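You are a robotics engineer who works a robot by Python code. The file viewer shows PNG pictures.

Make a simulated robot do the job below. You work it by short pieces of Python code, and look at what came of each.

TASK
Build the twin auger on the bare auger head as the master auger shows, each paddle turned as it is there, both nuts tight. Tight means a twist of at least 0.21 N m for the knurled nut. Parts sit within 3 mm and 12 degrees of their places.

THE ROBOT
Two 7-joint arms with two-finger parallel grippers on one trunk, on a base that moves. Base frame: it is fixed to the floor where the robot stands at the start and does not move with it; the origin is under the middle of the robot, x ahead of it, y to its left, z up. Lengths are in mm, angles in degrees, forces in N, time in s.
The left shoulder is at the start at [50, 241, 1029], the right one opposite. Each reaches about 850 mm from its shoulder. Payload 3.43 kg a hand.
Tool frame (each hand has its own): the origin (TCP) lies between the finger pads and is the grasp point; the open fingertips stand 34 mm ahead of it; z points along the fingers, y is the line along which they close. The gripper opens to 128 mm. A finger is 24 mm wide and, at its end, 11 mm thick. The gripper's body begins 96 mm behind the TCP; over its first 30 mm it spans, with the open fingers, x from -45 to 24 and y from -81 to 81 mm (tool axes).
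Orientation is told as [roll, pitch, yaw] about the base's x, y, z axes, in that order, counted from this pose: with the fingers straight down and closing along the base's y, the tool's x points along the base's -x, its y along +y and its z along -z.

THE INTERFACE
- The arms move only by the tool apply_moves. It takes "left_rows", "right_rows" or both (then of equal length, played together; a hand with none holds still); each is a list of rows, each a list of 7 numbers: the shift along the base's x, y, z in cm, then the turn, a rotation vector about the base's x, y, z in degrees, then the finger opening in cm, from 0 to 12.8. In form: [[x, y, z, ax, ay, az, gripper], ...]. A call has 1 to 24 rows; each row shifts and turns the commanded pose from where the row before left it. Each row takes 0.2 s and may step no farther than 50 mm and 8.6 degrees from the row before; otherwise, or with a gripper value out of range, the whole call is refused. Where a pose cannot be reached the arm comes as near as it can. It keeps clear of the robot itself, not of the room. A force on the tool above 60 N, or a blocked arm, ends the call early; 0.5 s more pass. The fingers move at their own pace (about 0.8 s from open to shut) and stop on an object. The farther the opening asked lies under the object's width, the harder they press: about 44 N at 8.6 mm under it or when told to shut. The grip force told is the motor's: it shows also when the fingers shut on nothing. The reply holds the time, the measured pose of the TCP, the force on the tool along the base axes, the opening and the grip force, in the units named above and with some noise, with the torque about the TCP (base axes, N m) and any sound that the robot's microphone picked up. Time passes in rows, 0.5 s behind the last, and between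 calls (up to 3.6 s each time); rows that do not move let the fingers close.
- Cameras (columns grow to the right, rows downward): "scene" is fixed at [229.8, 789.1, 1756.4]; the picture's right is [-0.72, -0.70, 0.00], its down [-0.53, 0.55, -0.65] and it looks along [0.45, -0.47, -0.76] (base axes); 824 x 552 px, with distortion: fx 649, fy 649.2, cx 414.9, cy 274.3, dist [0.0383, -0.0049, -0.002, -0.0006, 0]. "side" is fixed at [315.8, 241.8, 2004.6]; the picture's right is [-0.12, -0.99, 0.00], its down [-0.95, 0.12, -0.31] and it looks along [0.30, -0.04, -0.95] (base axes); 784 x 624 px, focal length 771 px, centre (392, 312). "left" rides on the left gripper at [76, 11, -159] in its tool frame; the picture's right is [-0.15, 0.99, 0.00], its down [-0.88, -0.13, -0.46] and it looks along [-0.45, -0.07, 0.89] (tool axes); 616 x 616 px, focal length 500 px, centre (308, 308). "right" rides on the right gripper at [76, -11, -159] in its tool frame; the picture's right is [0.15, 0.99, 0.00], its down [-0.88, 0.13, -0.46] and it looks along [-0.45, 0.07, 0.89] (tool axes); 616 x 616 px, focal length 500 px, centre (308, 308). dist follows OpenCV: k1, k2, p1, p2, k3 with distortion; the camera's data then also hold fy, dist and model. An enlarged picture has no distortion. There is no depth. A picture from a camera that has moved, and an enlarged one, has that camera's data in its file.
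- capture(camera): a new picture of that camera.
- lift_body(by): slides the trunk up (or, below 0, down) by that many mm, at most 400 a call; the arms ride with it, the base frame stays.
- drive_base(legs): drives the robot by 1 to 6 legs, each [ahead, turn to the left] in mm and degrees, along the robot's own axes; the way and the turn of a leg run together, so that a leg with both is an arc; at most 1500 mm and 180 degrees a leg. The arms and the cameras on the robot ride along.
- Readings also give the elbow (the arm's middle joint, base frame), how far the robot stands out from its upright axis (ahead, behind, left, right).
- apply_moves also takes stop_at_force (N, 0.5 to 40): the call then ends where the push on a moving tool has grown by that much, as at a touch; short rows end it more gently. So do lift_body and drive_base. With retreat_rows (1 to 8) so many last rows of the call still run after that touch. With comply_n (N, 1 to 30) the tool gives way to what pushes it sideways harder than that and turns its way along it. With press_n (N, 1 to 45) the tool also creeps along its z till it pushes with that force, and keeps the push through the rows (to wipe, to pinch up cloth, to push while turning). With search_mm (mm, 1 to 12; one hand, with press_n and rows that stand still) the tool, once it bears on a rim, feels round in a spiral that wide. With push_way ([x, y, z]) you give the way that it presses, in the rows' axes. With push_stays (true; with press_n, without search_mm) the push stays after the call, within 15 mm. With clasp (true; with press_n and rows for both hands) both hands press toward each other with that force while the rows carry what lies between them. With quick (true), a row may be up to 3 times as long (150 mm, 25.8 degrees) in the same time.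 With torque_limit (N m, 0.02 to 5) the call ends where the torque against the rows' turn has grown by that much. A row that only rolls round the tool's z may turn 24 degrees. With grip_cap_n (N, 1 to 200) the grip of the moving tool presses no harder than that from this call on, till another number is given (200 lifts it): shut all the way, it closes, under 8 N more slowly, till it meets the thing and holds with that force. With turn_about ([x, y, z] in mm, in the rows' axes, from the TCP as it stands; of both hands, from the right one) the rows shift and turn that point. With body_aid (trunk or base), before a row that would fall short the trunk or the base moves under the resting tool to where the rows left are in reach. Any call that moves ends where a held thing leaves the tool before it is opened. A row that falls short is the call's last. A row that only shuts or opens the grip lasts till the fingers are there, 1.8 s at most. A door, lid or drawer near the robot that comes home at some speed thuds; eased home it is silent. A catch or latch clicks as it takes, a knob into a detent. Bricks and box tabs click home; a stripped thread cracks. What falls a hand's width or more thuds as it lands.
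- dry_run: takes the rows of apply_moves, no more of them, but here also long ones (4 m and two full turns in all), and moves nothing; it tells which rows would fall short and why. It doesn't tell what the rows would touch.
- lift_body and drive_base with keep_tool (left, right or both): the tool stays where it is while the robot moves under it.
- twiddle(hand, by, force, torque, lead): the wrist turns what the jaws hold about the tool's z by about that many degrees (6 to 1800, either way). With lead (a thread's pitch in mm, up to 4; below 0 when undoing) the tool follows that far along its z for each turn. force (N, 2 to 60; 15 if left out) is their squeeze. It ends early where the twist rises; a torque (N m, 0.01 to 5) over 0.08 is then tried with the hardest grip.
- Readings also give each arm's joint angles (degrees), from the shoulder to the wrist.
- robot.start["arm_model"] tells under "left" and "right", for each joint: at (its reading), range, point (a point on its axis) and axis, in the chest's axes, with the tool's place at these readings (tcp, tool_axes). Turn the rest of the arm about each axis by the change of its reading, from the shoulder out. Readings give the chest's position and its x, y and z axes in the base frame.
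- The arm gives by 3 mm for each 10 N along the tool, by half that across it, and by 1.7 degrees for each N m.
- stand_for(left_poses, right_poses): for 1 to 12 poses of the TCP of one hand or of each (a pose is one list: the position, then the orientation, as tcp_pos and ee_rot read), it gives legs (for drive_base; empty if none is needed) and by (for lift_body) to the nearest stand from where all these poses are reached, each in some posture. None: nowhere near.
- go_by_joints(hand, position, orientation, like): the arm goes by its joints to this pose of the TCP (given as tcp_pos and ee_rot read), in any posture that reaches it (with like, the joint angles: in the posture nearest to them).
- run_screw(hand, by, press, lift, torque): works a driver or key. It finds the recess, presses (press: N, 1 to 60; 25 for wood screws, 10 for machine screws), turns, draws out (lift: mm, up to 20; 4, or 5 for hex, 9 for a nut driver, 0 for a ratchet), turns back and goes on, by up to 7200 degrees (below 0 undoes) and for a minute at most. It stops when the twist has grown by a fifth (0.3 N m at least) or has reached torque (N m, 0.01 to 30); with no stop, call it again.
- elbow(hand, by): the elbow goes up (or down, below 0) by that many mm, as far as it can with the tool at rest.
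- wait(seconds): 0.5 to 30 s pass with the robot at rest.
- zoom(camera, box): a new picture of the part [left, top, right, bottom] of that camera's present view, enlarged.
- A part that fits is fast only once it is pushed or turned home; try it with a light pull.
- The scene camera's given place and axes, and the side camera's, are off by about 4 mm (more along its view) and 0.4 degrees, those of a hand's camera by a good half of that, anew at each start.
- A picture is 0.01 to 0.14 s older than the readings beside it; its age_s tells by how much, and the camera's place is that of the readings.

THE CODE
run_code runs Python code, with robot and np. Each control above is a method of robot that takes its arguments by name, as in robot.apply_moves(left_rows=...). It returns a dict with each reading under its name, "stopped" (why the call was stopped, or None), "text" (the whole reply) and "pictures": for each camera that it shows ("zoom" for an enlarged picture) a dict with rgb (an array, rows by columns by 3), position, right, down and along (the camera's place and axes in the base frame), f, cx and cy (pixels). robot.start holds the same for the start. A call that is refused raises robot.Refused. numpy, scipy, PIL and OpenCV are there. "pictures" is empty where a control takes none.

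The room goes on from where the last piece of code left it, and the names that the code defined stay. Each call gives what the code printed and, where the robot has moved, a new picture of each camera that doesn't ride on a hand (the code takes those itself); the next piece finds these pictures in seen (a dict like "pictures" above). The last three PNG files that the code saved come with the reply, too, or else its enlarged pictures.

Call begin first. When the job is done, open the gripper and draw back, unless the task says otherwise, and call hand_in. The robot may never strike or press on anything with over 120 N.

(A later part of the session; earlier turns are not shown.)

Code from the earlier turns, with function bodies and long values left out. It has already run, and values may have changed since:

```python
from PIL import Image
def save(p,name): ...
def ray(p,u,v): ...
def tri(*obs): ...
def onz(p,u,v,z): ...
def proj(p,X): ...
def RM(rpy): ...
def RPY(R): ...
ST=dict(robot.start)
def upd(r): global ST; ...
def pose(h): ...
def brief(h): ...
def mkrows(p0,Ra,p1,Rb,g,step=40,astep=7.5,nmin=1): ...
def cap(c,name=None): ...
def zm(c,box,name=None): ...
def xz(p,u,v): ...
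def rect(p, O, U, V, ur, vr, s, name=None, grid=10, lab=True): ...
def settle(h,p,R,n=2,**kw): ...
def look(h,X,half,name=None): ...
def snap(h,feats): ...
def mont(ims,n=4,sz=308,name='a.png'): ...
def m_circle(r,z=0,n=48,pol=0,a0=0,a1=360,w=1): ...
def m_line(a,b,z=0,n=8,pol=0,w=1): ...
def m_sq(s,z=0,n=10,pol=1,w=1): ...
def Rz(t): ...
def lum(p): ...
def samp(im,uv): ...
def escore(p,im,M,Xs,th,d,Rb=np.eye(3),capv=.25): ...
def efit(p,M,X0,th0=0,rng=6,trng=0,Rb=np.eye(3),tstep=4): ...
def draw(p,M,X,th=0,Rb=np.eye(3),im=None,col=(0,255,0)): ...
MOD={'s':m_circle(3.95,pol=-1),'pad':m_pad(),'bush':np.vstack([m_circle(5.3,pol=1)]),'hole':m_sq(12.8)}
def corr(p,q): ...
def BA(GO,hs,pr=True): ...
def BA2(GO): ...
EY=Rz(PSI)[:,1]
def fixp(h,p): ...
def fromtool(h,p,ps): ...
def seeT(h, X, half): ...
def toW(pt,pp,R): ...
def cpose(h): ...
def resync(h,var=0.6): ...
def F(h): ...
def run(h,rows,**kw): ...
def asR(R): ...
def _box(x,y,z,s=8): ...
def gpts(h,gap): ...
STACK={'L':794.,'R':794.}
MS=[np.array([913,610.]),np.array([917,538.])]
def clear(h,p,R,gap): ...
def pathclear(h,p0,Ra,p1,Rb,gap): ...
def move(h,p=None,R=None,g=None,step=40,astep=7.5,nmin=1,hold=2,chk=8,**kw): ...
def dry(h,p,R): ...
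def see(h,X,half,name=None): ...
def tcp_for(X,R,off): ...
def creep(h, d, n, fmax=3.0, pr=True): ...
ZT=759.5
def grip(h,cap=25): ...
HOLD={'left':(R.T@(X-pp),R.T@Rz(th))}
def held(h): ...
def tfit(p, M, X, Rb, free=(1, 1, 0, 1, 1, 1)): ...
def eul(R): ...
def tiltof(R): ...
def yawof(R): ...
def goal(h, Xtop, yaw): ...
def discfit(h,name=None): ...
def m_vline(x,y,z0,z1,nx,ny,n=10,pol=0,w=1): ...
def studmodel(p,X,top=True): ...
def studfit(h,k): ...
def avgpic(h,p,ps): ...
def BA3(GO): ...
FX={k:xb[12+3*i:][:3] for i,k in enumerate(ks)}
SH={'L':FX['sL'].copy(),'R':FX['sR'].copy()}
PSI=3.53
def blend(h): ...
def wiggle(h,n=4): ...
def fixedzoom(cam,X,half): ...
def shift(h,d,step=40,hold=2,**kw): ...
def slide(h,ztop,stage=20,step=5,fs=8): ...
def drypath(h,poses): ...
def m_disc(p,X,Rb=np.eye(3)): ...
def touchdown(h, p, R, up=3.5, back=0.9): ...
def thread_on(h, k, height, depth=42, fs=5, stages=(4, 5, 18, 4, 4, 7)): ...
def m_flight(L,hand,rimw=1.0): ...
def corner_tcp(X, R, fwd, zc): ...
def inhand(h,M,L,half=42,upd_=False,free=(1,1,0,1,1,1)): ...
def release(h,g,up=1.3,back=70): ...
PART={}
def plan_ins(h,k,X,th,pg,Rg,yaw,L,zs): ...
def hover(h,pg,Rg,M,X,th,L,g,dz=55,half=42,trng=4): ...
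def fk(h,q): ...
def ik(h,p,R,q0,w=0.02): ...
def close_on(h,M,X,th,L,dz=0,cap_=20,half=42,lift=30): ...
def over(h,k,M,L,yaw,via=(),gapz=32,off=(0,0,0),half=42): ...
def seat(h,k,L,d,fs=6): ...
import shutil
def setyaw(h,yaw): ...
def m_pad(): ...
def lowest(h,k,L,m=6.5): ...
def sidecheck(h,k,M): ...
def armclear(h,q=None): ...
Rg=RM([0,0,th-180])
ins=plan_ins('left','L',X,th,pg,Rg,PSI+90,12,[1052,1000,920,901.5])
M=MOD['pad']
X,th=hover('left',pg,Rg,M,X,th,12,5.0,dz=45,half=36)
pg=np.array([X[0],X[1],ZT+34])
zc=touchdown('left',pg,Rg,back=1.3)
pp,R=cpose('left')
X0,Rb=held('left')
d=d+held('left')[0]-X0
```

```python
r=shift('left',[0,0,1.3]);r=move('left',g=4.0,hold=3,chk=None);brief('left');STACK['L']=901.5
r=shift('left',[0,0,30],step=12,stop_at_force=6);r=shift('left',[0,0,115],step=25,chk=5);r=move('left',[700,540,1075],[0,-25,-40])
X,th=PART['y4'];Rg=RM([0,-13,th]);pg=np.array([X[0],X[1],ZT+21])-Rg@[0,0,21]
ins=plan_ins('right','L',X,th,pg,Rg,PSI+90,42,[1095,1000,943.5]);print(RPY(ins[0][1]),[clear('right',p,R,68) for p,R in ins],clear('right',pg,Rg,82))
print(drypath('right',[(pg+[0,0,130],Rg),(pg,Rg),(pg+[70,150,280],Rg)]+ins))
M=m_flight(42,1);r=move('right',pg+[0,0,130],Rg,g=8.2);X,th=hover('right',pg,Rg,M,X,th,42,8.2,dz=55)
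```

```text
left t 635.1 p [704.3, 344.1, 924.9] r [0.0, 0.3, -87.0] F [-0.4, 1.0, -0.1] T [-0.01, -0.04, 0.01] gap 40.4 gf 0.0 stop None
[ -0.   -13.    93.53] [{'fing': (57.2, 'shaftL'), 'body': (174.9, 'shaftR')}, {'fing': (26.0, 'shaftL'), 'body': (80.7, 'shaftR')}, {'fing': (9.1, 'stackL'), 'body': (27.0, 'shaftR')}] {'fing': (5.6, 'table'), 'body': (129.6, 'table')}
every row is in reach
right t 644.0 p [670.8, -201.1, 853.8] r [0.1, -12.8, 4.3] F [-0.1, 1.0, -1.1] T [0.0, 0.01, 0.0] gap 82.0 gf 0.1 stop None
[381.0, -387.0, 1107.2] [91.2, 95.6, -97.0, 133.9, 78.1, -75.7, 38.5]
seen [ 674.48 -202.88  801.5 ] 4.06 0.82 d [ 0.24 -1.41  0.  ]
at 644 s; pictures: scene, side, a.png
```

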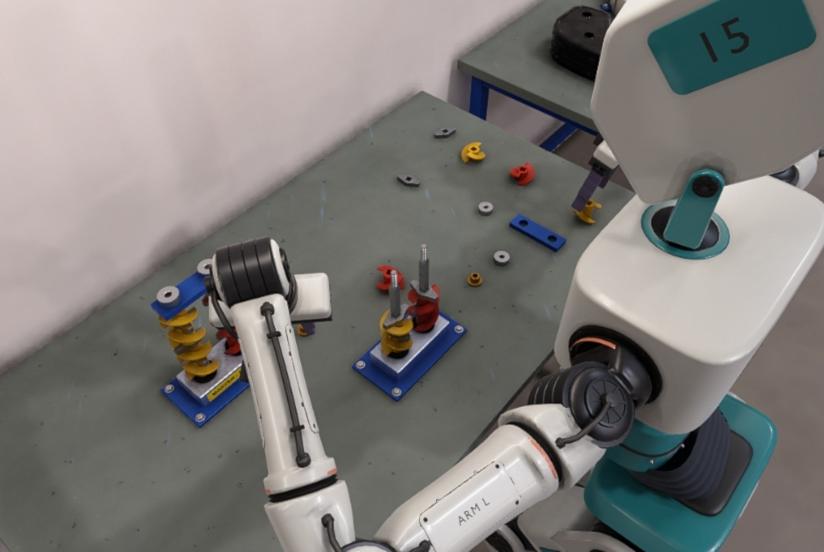

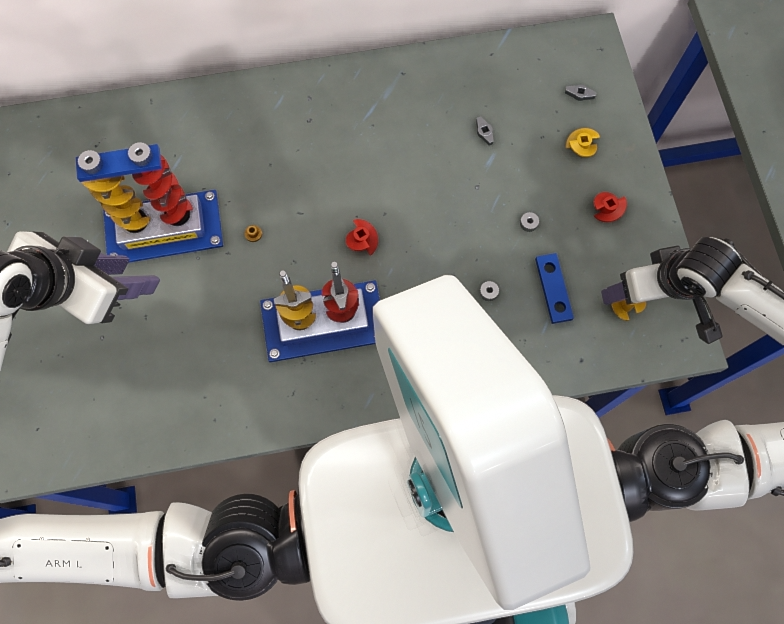

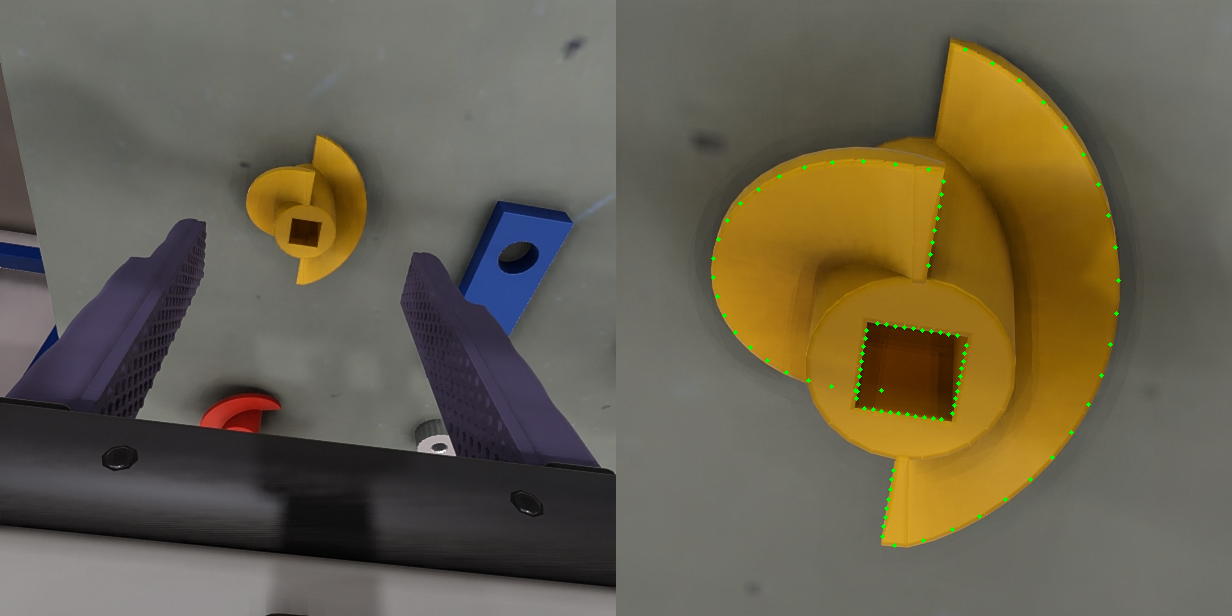

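```python
pg=np.array([X[0],X[1],ZT+21])-Rg@[0,0,21]
r=move('right',pg+[0,0,20],Rg,step=12,stop_at_force=6);r=move('right',pg,Rg,step=6,chk=None,stop_at_force=5);wiggle('right',2)
close_on('right',M,X,th,42)
shutil.copy('a.png','b.png')
r=move('right',[700,-180,900]);r=move('right',[770,-40,1040],[0,-13,30])
d=over('right','L',M,42,PSI+90,via=[(780,100)],gapz=40)
XR,i2=studfit('right','R');Image.fromarray(i2).save('c.png')
```

```text
before [ 674.06 -202.28  801.5 ] 4.23 0.8
right t 651.2 p [670.0, -201.9, 800.6] r [-0.2, -13.0, 4.0] F [-0.2, 0.2, -0.2] T [-0.01, 0.0, -0.02] gap 55.1 gf 16.9 stop None
after  [ 674.43 -201.78  801.5 ] 4.27 0.82
hold [-4.96  0.11  0.29]
in hand: d [-0.02  0.01 -0.  ] dth 0.03 0.79 | free d [-0.04  0.02  0.  ] tilt [ 0.76 -0.21] yaw 4.32 0.62
right t 652.3 p [669.2, -202.5, 831.0] r [-0.2, -13.0, 4.0] F [0.7, 0.1, 0.2] T [0.0, 0.02, 0.0] gap 55.1 gf 16.9 stop None
goal [ 704.74  340.39 1089.42] [ -0.2  -13.    93.26]
right t 659.8 p [704.9, 339.4, 1089.2] r [-0.4, -13.0, 93.1] F [-0.2, 0.0, -0.3] T [-0.01, -0.01, 0.01] gap 55.1 gf 17.3 stop None
[110.8, -10.4, -73.6, 63.4, 105.6, -97.0, -10.3] [648.4, 14.2, 1212.2]
in hand: d [-0.1  -0.05 -0.  ] dth 0.33 0.79 | free d [-0.09 -0.02 -0.  ] tilt [0.35 0.14] yaw 93.69 0.62
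stud L [-0.74 -0.68  0.  ] 0.53
diff [ 0.88 -0.13 81.83] part yaw 93.65625774372735 tilt [-0.19 -0.01]
stud R [-0.91 -0.67  0.  ] 0.74
at 663 s; pictures: scene, side, b.png, a.png, c.png
```

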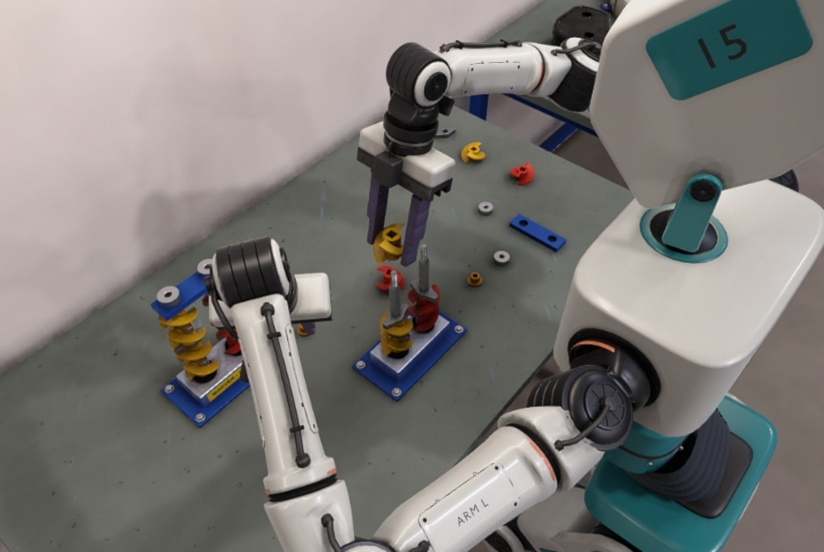

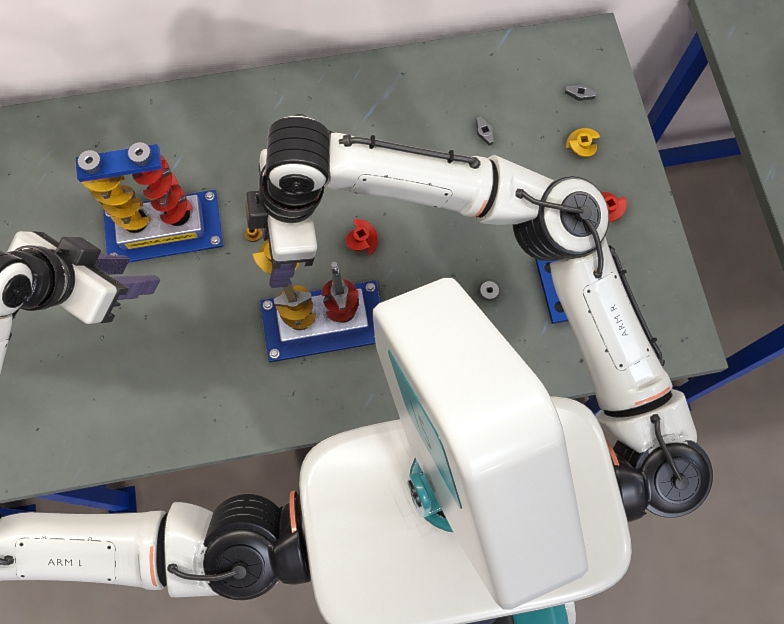

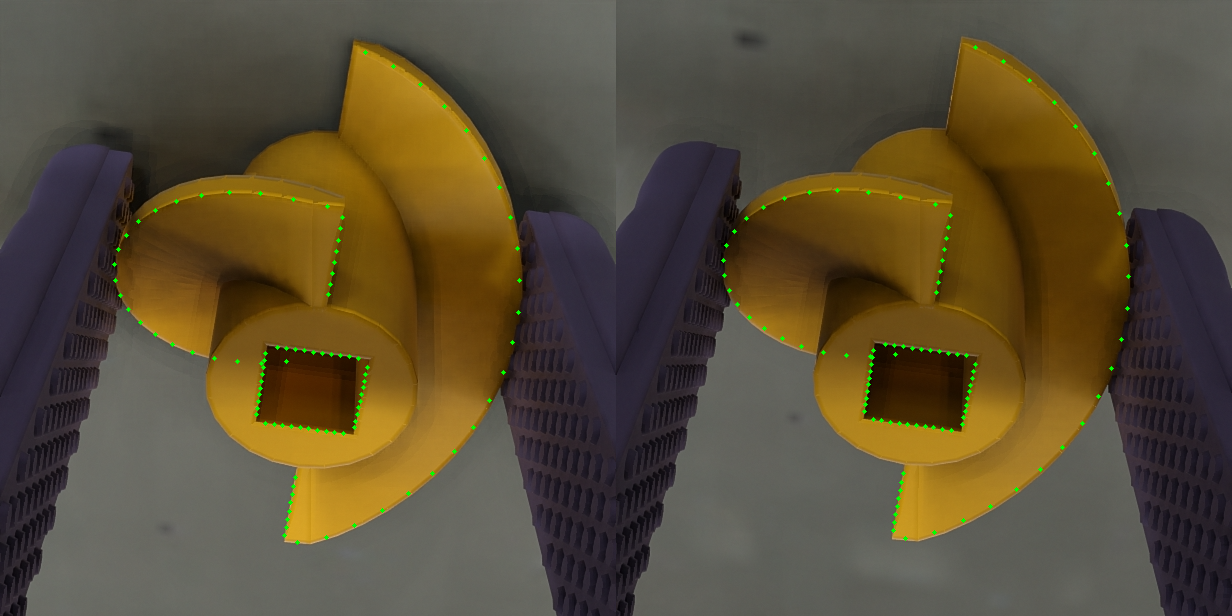

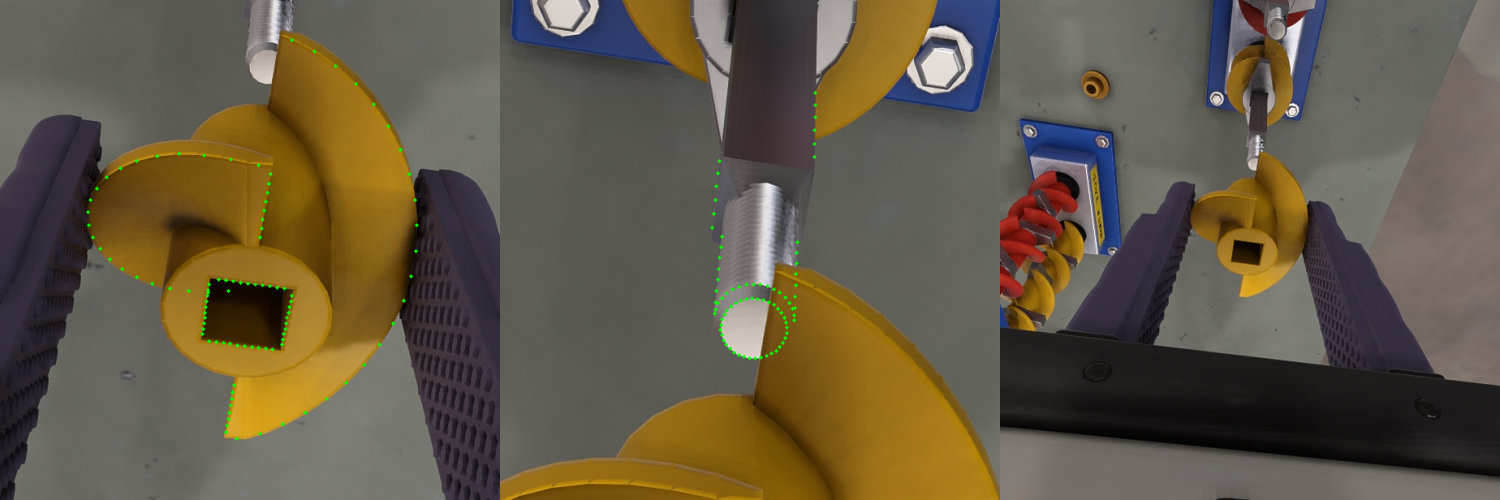

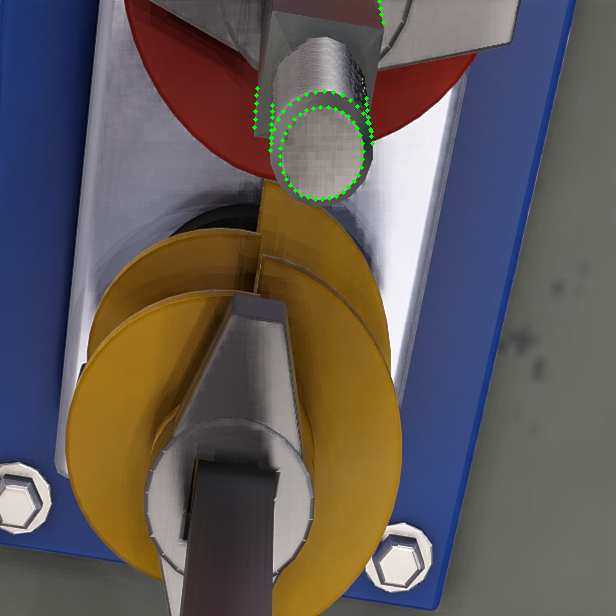

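```python
ok=seat('right','L',42,d+[0.08,0,0])
X,th=PART['r1']
for t,yw in((0,th),(0,th+180),(13,th+180)):
    Rg=RM([0,-t,yw]);pg=np.array([X[0],X[1],ZT+21])-Rg@[0,0,21];print(t,yw,clear('right',pg,Rg,82),clear('right',pg+[0,0,100],Rg,82))
    q,e_=ik('right',pg,Rg,np.array([105,15,-110,80,105,-70,45 if yw<100 else -135]));print(q,e_,armclear('right',q))
```

```text
below tip 0.9 [ 0.3 -0.2  0.3] [0.03, -0.01, 0.02]
below tip 6.0 [-0.3 -0.2 -0.6] [0.01, 0.0, 0.0]
below tip 24.1 [0.8 0.3 0.6] [0.02, 0.03, 0.03]
below tip 28.3 [0.1 0.4 0.5] [0.0, -0.01, 0.01]
below tip 32.2 [ 0.6 -0.2 -0.4] [-0.01, -0.01, 0.01]
below tip 39.1 [ 0.  -0.9 -0.7] [0.02, 0.0, -0.02]
top z 989.1 [ 0.3 -0.7 -1.4] [0.03, -0.03, 0.05] {'fing': (18.5, 'shaftL'), 'body': (69.6, 'shaftR')}
top z 966.7 [-0.2 -0.2 -0.5] [0.0, 0.0, 0.01] {'fing': (18.2, 'shaftL'), 'body': (48.3, 'shaftR')}
top z 949.5 [ 1.   0.1 -0.6] [-0.02, 0.01, 0.01] {'fing': (11.3, 'stackL'), 'body': (32.0, 'shaftR')}
seated top 942.5516147648278 expected 943.5 [-0.4 -0.1  6.7]
0 23.70473531573297 {'fing': (8.0, 'table'), 'body': (52.6, 'stackR')} {'fing': (69.5, 'stackR'), 'body': (72.6, 'shaftR')}
[  93.22   -5.71 -111.58   53.52  106.06  -74.59   35.92] 0.010890983861456455 (84.2, 'R')
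0 203.70473531573296 {'fing': (8.0, 'table'), 'body': (32.0, 'stackR')} {'fing': (69.5, 'stackR'), 'body': (52.0, 'shaftR')}
[  93.22   -5.71 -111.58   53.53  106.06  -74.59 -144.07] 0.010880668946182679 (84.2, 'R')
13 203.70473531573296 {'fing': (5.6, 'table'), 'body': (59.1, 'stackR')} {'fing': (70.4, 'stackR'), 'body': (79.0, 'shaftR')}
[  82.84  -23.    -92.94   12.24   92.02  -95.26 -165.04] 7.3552055152176 (73.8, 'R')
at 683 s; pictures: scene, side, a.png
```

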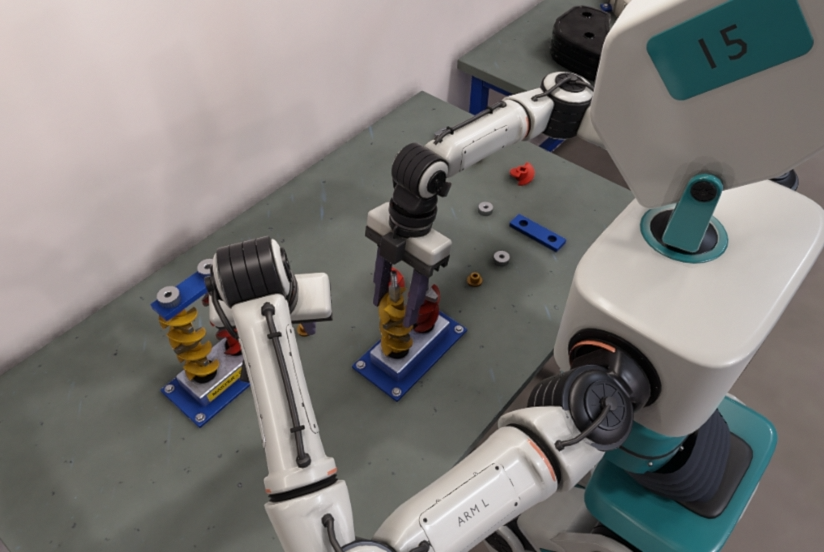

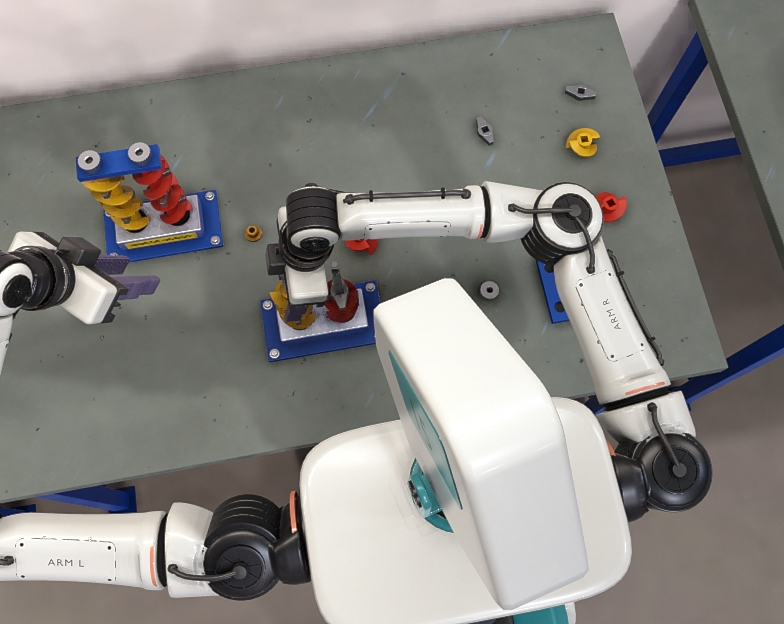

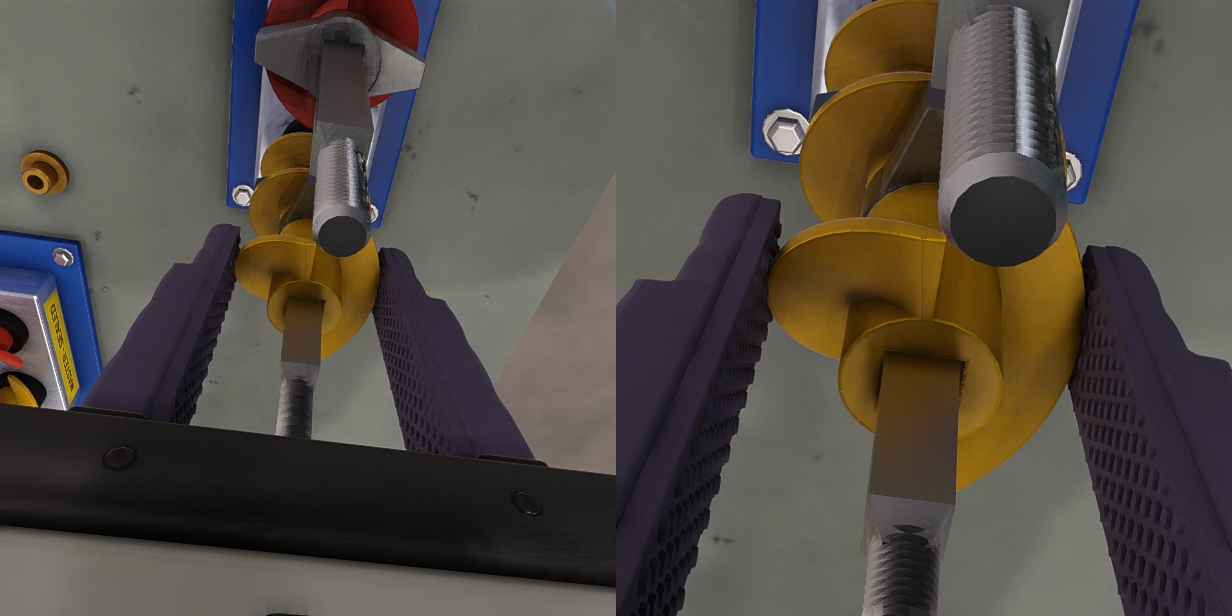

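```python
r=shift('right',[0,0,1.8]);r=move('right',g=7.0,hold=3,chk=None);brief('right');STACK['L']=943.3
r=shift('right',[0,0,45],step=12,stop_at_force=6);r=shift('right',[0,0,80],step=25,chk=4)
X,th=PART['r1'];Rg=RM([0,0,th]);pg=np.array([X[0],X[1],ZT+21])-Rg@[0,0,21]
ins=plan_ins('right','R',X,th,pg,Rg,PSI+90,42,[1075,1000,943.5]);print(RPY(ins[0][1]),[clear('right',p,R,68) for p,R in ins])
r=move('right',[810,210,1050],Rg,g=8.2)
print(drypath('right',[(pg+[0,0,130],Rg),(pg,Rg),(pg+[-30,-20,250],Rg)]+ins))
M=m_flight(42,-1);r=move('right',pg+[0,0,130],Rg,g=8.2);X,th=hover('right',pg,Rg,M,X,th,42,8.2,dz=55);print(armclear('right'))
```

```text
right t 684.8 p [703.4, 339.8, 941.1] r [0.0, -12.6, 93.1] F [-0.1, 0.4, 1.1] T [-0.02, 0.0, 0.01] gap 69.8 gf 0.0 stop None
[ 0.    0.   93.53] [{'fing': (41.8, 'shaftR'), 'body': (162.7, 'shaftR')}, {'fing': (26.0, 'shaftR'), 'body': (87.7, 'shaftR')}, {'fing': (10.0, 'stackR'), 'body': (31.2, 'shaftR')}]
every row is in reach
right t 694.2 p [840.6, 228.3, 852.8] r [0.3, -0.1, 23.8] F [-0.9, 0.0, 0.9] T [0.03, 0.04, -0.02] gap 81.9 gf 0.0 stop None
[680.5, -23.6, 1114.0] [91.1, -3.1, -96.7, 55.3, 94.9, -84.8, 37.4]
seen [840.85 228.98 801.5 ] 24.09 0.75 d [-0.56  0.14  0.  ]
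(104.0, 'R')
at 694 s; pictures: scene, side, a.png
```

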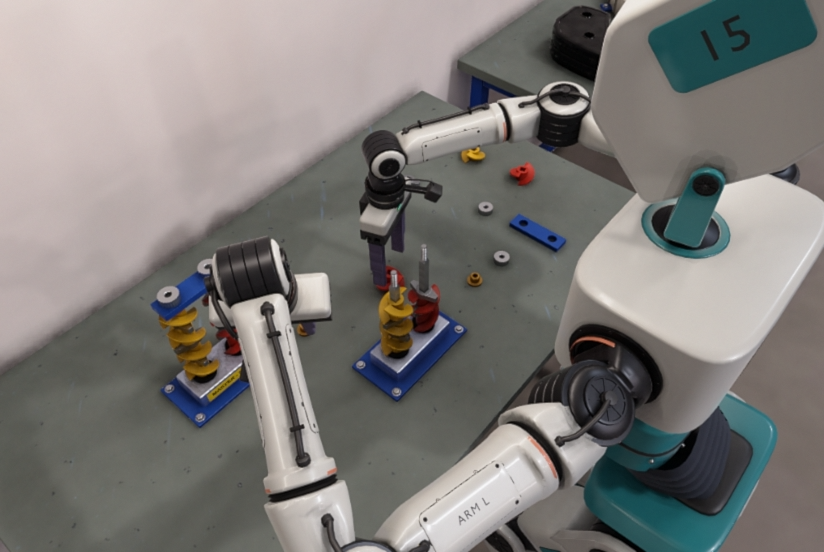

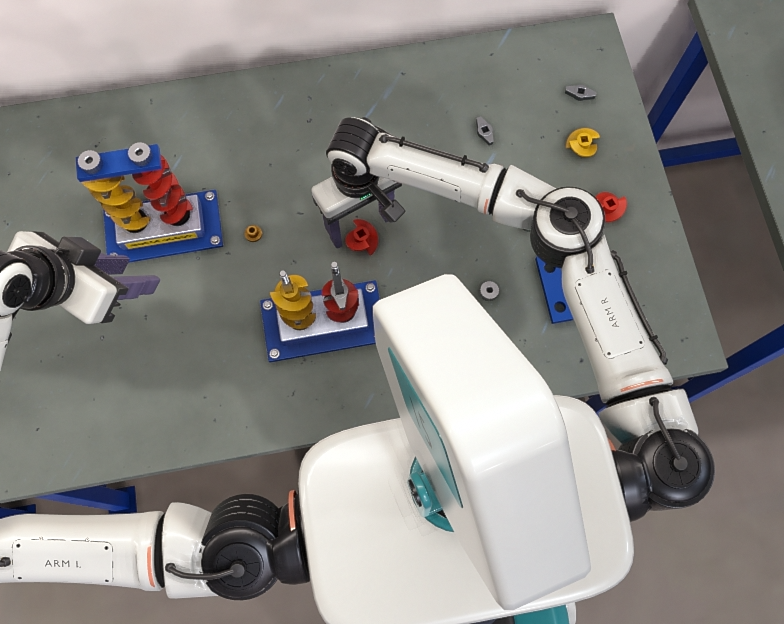

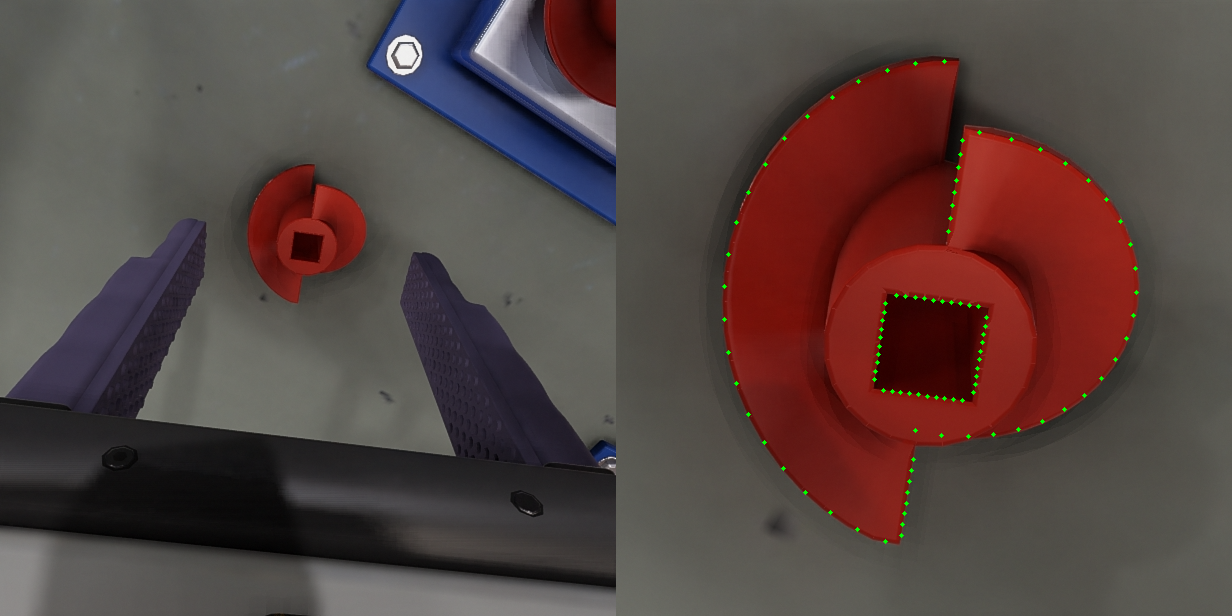

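```python
pg=np.array([X[0],X[1],ZT+21])-Rg@[0,0,21]
r=move('right',pg+[0,0,20],Rg,step=12,stop_at_force=6);r=move('right',pg,Rg,step=6,chk=None,stop_at_force=5);wiggle('right',2)
close_on('right',M,X,th,42)
shutil.copy('a.png','b.png')
r=move('right',[825,205,930],step=30)
d=over('right','R',M,42,PSI+90,via=[(800,200)],gapz=14,off=EY*32)
```

```text
before [841.   228.61 801.5 ] 24.1 0.81
right t 701.5 p [841.0, 230.2, 801.8] r [-0.2, -0.2, 23.8] F [0.0, 0.1, 0.0] T [-0.01, 0.01, 0.01] gap 54.9 gf 16.4 stop None
after  [840.75 229.92 801.5 ] 24.16 0.83
hold [-0.03  0.17  0.3 ]
in hand: d [-0.03  0.   -0.  ] dth -0.01 0.81 | free d [-0.05  0.01 -0.  ] tilt [ 1.18 -0.58] yaw 24.19 0.5
right t 702.6 p [841.0, 230.5, 833.1] r [-0.2, -0.3, 23.8] F [-0.2, -0.5, -0.6] T [-0.02, -0.02, -0.02] gap 54.9 gf 16.9 stop None
goal [ 707.01  305.21 1064.55] [-0.2  -0.2  93.17]
right t 708.7 p [708.6, 304.3, 1064.2] r [-0.1, -0.2, 93.2] F [0.5, 0.0, -0.8] T [-0.01, 0.01, 0.02] gap 54.9 gf 17.0 stop None
[112.2, -11.8, -81.0, 62.6, 107.7, -103.2, -11.7] [646.5, 19.0, 1227.1]
in hand: d [-0.07 -0.04  0.  ] dth -0.25 0.86 | free d [-0.08 -0.05  0.  ] tilt [-0.12 -0.22] yaw 93.29 0.63
stud R [-1.    0.01  0.  ] 0.69
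diff [-0.94 31.6  55.92] part yaw 93.30523753918045 tilt [0.12 0.01]
at 712 s; pictures: scene, side, b.png, a.png
```

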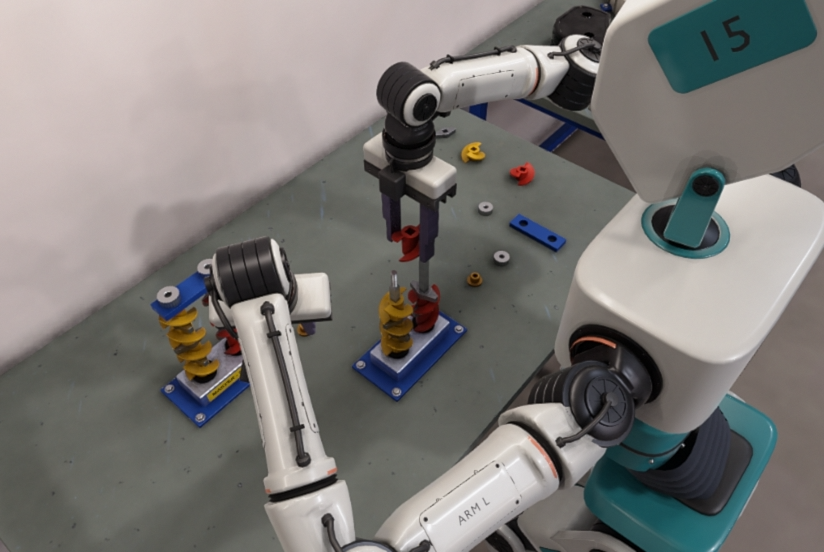

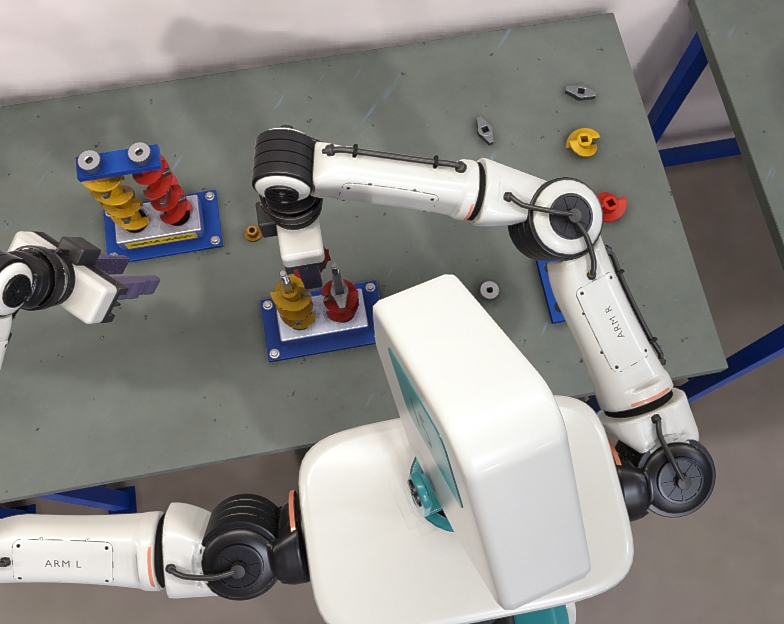

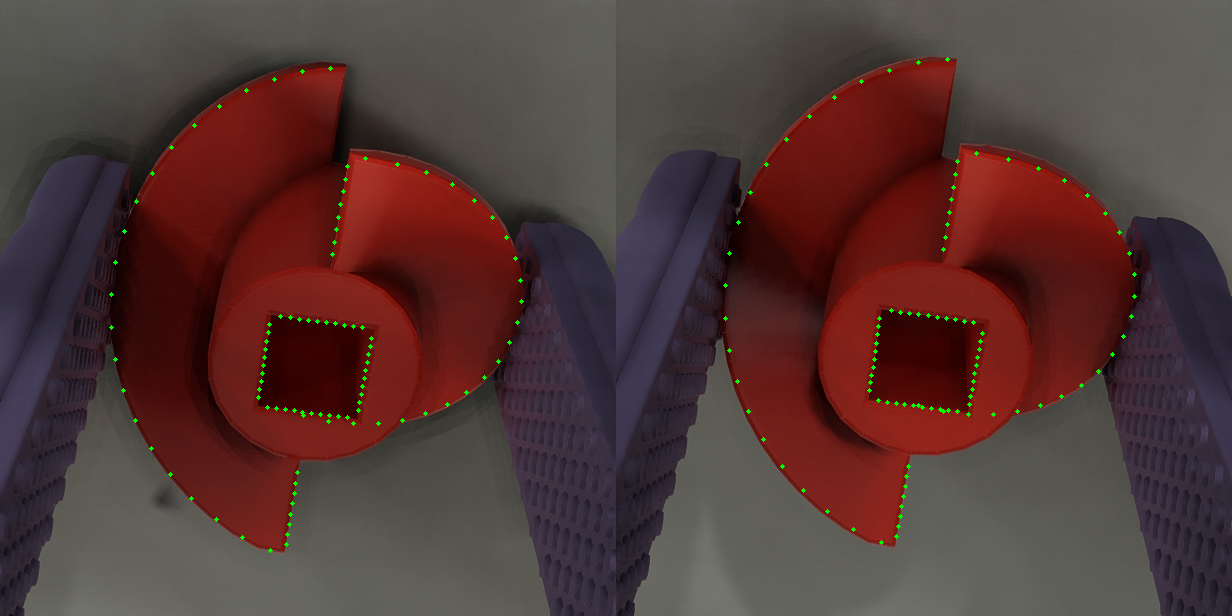

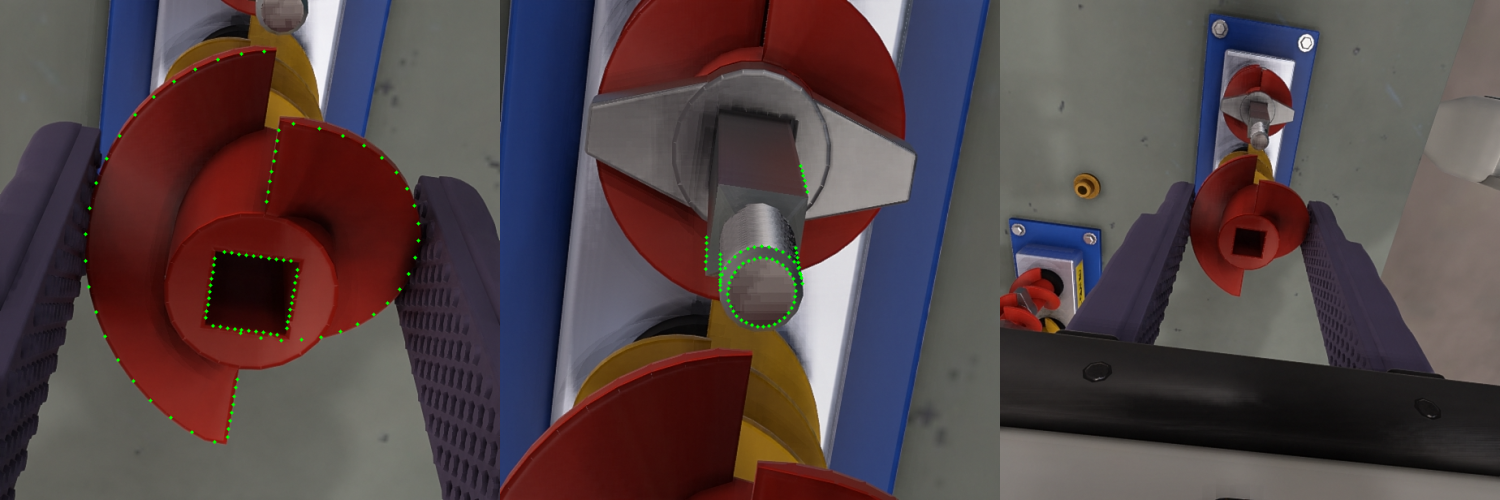

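```python
ok=seat('right','R',42,d)
```

```text
below tip 1.1 [ 0.5 -0.2 -0.1] [0.0, -0.02, -0.05]
below tip 5.7 [-0.9 -0.1 -0.8] [-0.01, -0.03, -0.02]
below tip 24.0 [ 0.7 -0.2  0.4] [0.02, 0.01, -0.04]
below tip 27.8 [-0.9 -0.3 -0.2] [0.01, -0.04, -0.01]
below tip 31.7 [ 0.6 -0.7 -0.4] [0.01, 0.02, -0.02]
below tip 38.8 [-1.2  0.  -0.2] [-0.02, 0.0, 0.01]
top z 989.3 [-0.9  0.  -0.3] [-0.01, -0.01, -0.02] {'fing': (18.8, 'shaftR'), 'body': (77.5, 'shaftR')}
top z 967.3 [ 0.   0.4 -0.2] [0.02, 0.02, 0.03] {'fing': (18.5, 'shaftR'), 'body': (55.3, 'shaftR')}
top z 949.5 [ 0.3 -0.1 -0.9] [0.0, 0.03, 0.0] {'fing': (14.3, 'stackR'), 'body': (37.5, 'shaftR')}
seated top 943.099541232445 expected 943.5 [ 0.7 -0.2  4.7]
at 730 s; pictures: scene, side, a.png
```

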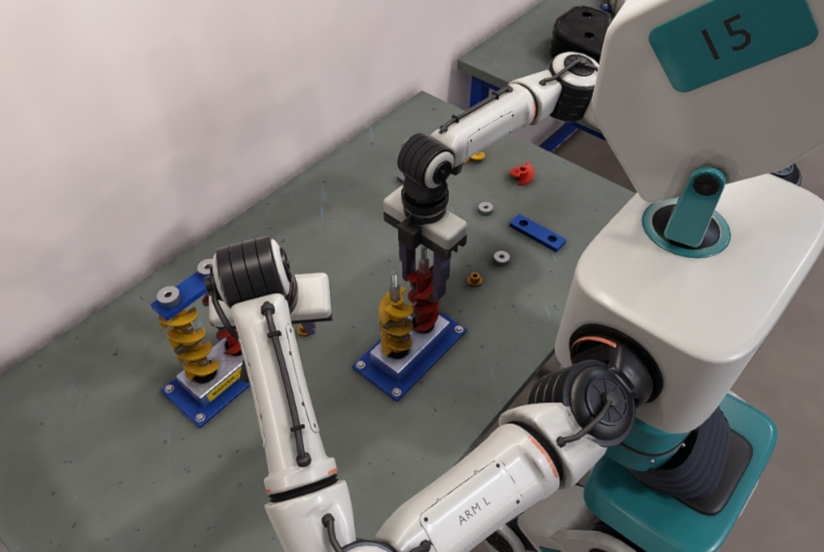

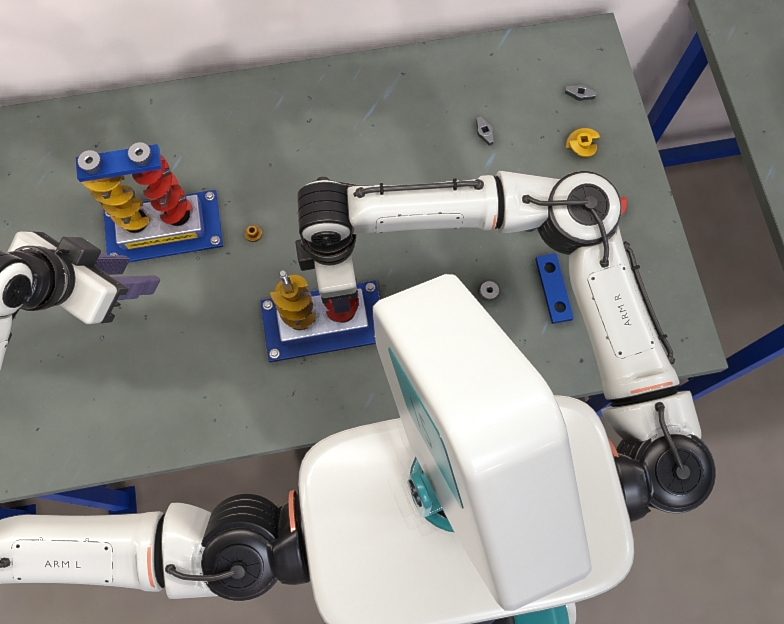

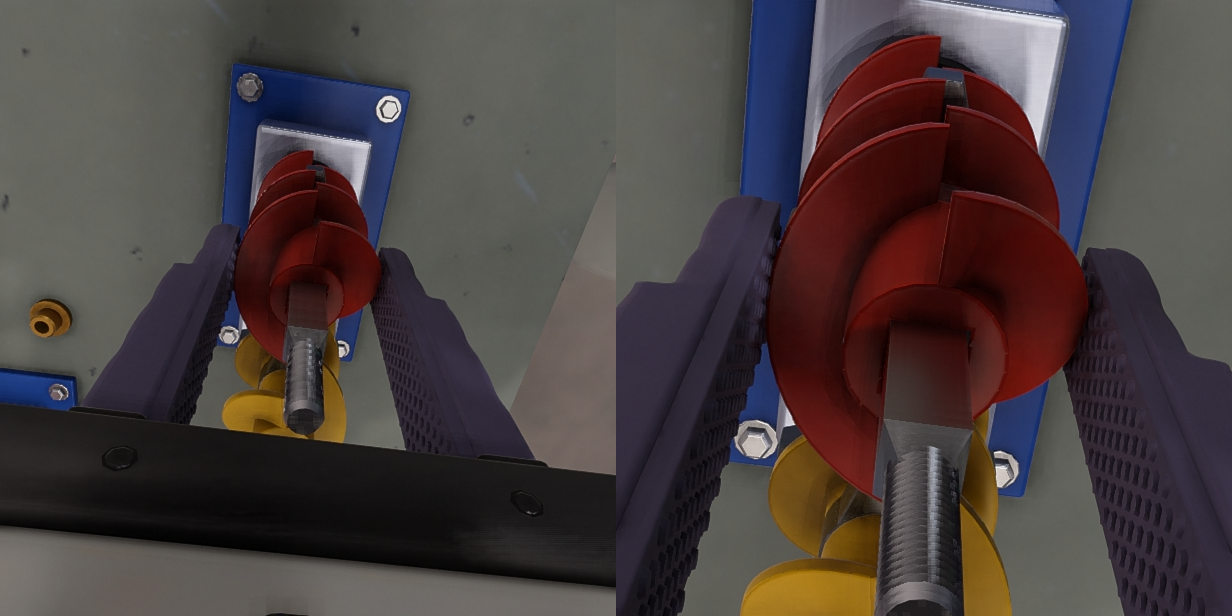

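```python
r=shift('right',[0,0,1.4]);r=move('right',g=7.0,hold=3,chk=None);brief('right');STACK['R']=943.3
r=shift('right',[0,0,45],step=12,stop_at_force=6);r=shift('right',[0,0,75],step=25,chk=4)
X,th=PART['pad6'];Rg=RM([0,-42,th-90]);pg=corner_tcp(X,Rg,0.8,ZT)
ins=plan_ins('right','L',X,th,pg,Rg,PSI+180,12,[1045,1000,955.3]);print(RPY(ins[0][1]),[clear('right',p,R,56) for p,R in ins],clear('right',pg,Rg,80))
r=move('right',[820,80,1030],[0,-30,45],g=7.8)
print(drypath('right',[(pg+[-20,0,130],Rg),(pg,Rg),(pg+[-200,200,280],Rg)]+ins))
M=MOD['pad'];r=move('right',pg+[-20,0,130],Rg);X,th=hover('right',pg,Rg,M,X,th,12,7.8,dz=35,half=38)
```

```text
right t 731.8 p [708.1, 273.2, 943.6] r [-0.1, -0.2, 93.2] F [0.5, -0.3, 0.2] T [0.01, -0.02, 0.03] gap 70.3 gf 0.0 stop None
[  0.   -42.    93.53] [{'fing': (31.8, 'shaftL'), 'body': (114.5, 'shaftR')}, {'fing': (20.0, 'shaftL'), 'body': (70.3, 'shaftR')}, {'fing': (0.0, 'stackL'), 'body': (28.9, 'shaftR')}] {'fing': (0.0, 'table'), 'body': (63.4, 'table')}
every row is in reach
right t 742.4 p [1076.8, -201.2, 825.4] r [0.2, -42.1, -20.8] F [0.5, 0.5, 0.3] T [-0.02, -0.02, -0.03] gap 78.3 gf 0.0 stop None
[646.2, -223.8, 1062.7] [79.5, 34.6, -92.7, 50.3, 54.1, -48.7, 56.5]
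seen [1090.58 -207.25  771.5 ] 68.57 0.8 d [ 0.92 -0.96  0.  ]
at 742 s; pictures: scene, side, a.png
```

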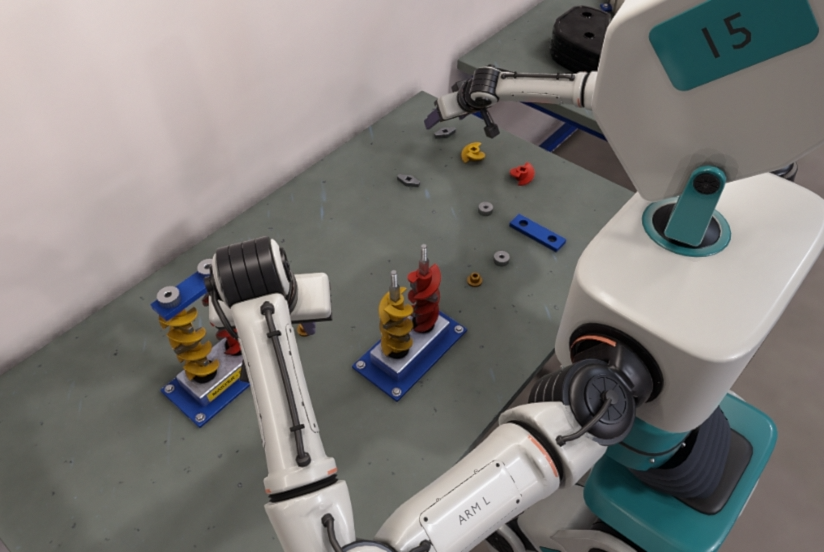

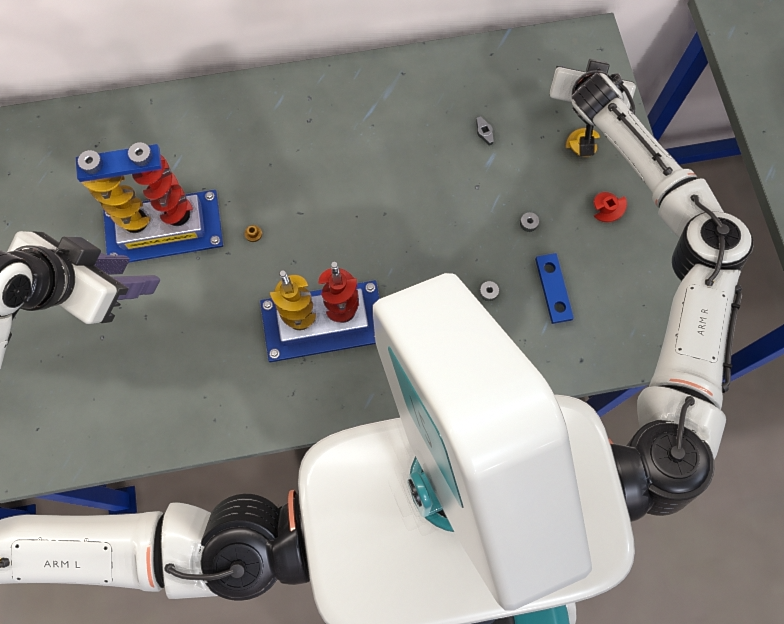

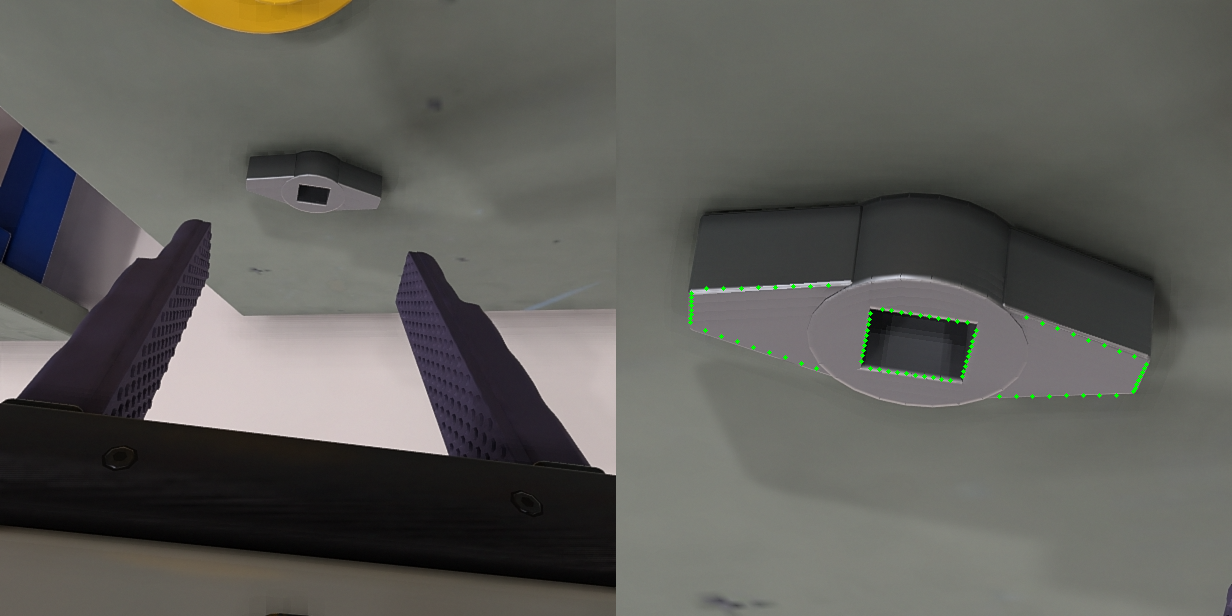

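```python
pg=corner_tcp(X,Rg,0.8,ZT);zc=touchdown('right',pg,Rg,back=1.2);close_on('right',M,X,th,12,zc-pg[2]+0.2,cap_=22,half=38)
shutil.copy('a.png','b.png')
r=move('right',[1020,-150,920])
d=over('right','L',M,12,PSI+180,via=[(880,30)],gapz=22,half=38)
e=sidecheck('right','L',M)
```

```text
touch at 793.2 expected 792.8 [-0.2 -0.5  3.6]
before [1091.28 -207.16  772.13] 68.9 0.78
right t 750.3 p [1076.3, -202.0, 794.1] r [-0.2, -41.9, -20.9] F [-0.2, 0.0, 0.1] T [-0.02, 0.01, 0.02] gap 55.3 gf 20.6 stop None
after  [1090.44 -207.1   772.13] 69.2 0.84
hold [ 3.77  0.37 26.37]
in hand: d [0.01 0.01 0.  ] dth -0.04 0.8 | free d [-0.21  0.09 -0.  ] tilt [ 1.89 -0.69] yaw 69.59 0.6
right t 751.4 p [1075.5, -202.8, 824.4] r [-0.1, -41.9, -21.0] F [0.0, 0.1, -0.6] T [0.0, 0.0, -0.02] gap 55.3 gf 21.1 stop None
goal [ 705.52  330.51 1064.4 ] [ -0.2  -41.91  93.43]
right t 759.3 p [706.1, 331.7, 1066.1] r [-0.4, -42.0, 93.4] F [-0.2, -0.1, -1.1] T [-0.03, -0.02, -0.02] gap 55.3 gf 21.4 stop None
[90.3, 10.8, -66.8, 94.9, 95.9, -71.2, -5.2] [683.7, -100.9, 1122.0]
in hand: d [ 0.02 -1.13 -0.  ] dth 1.12 0.81 | free d [ 0.03 -0.75 -0.01] tilt [0.07 2.39] yaw -174.75 0.58
stud L [-0.66  0.09  0.  ] 0.76
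diff [ 1.33 -0.98 34.23] part yaw -175.51606195998147 tilt [-0.15 -0.1 ]
side diff [ 1.22 -0.34 34.23] yaw -176.1 0.77
at 762 s; pictures: scene, side, b.png, a.png, c.png
```

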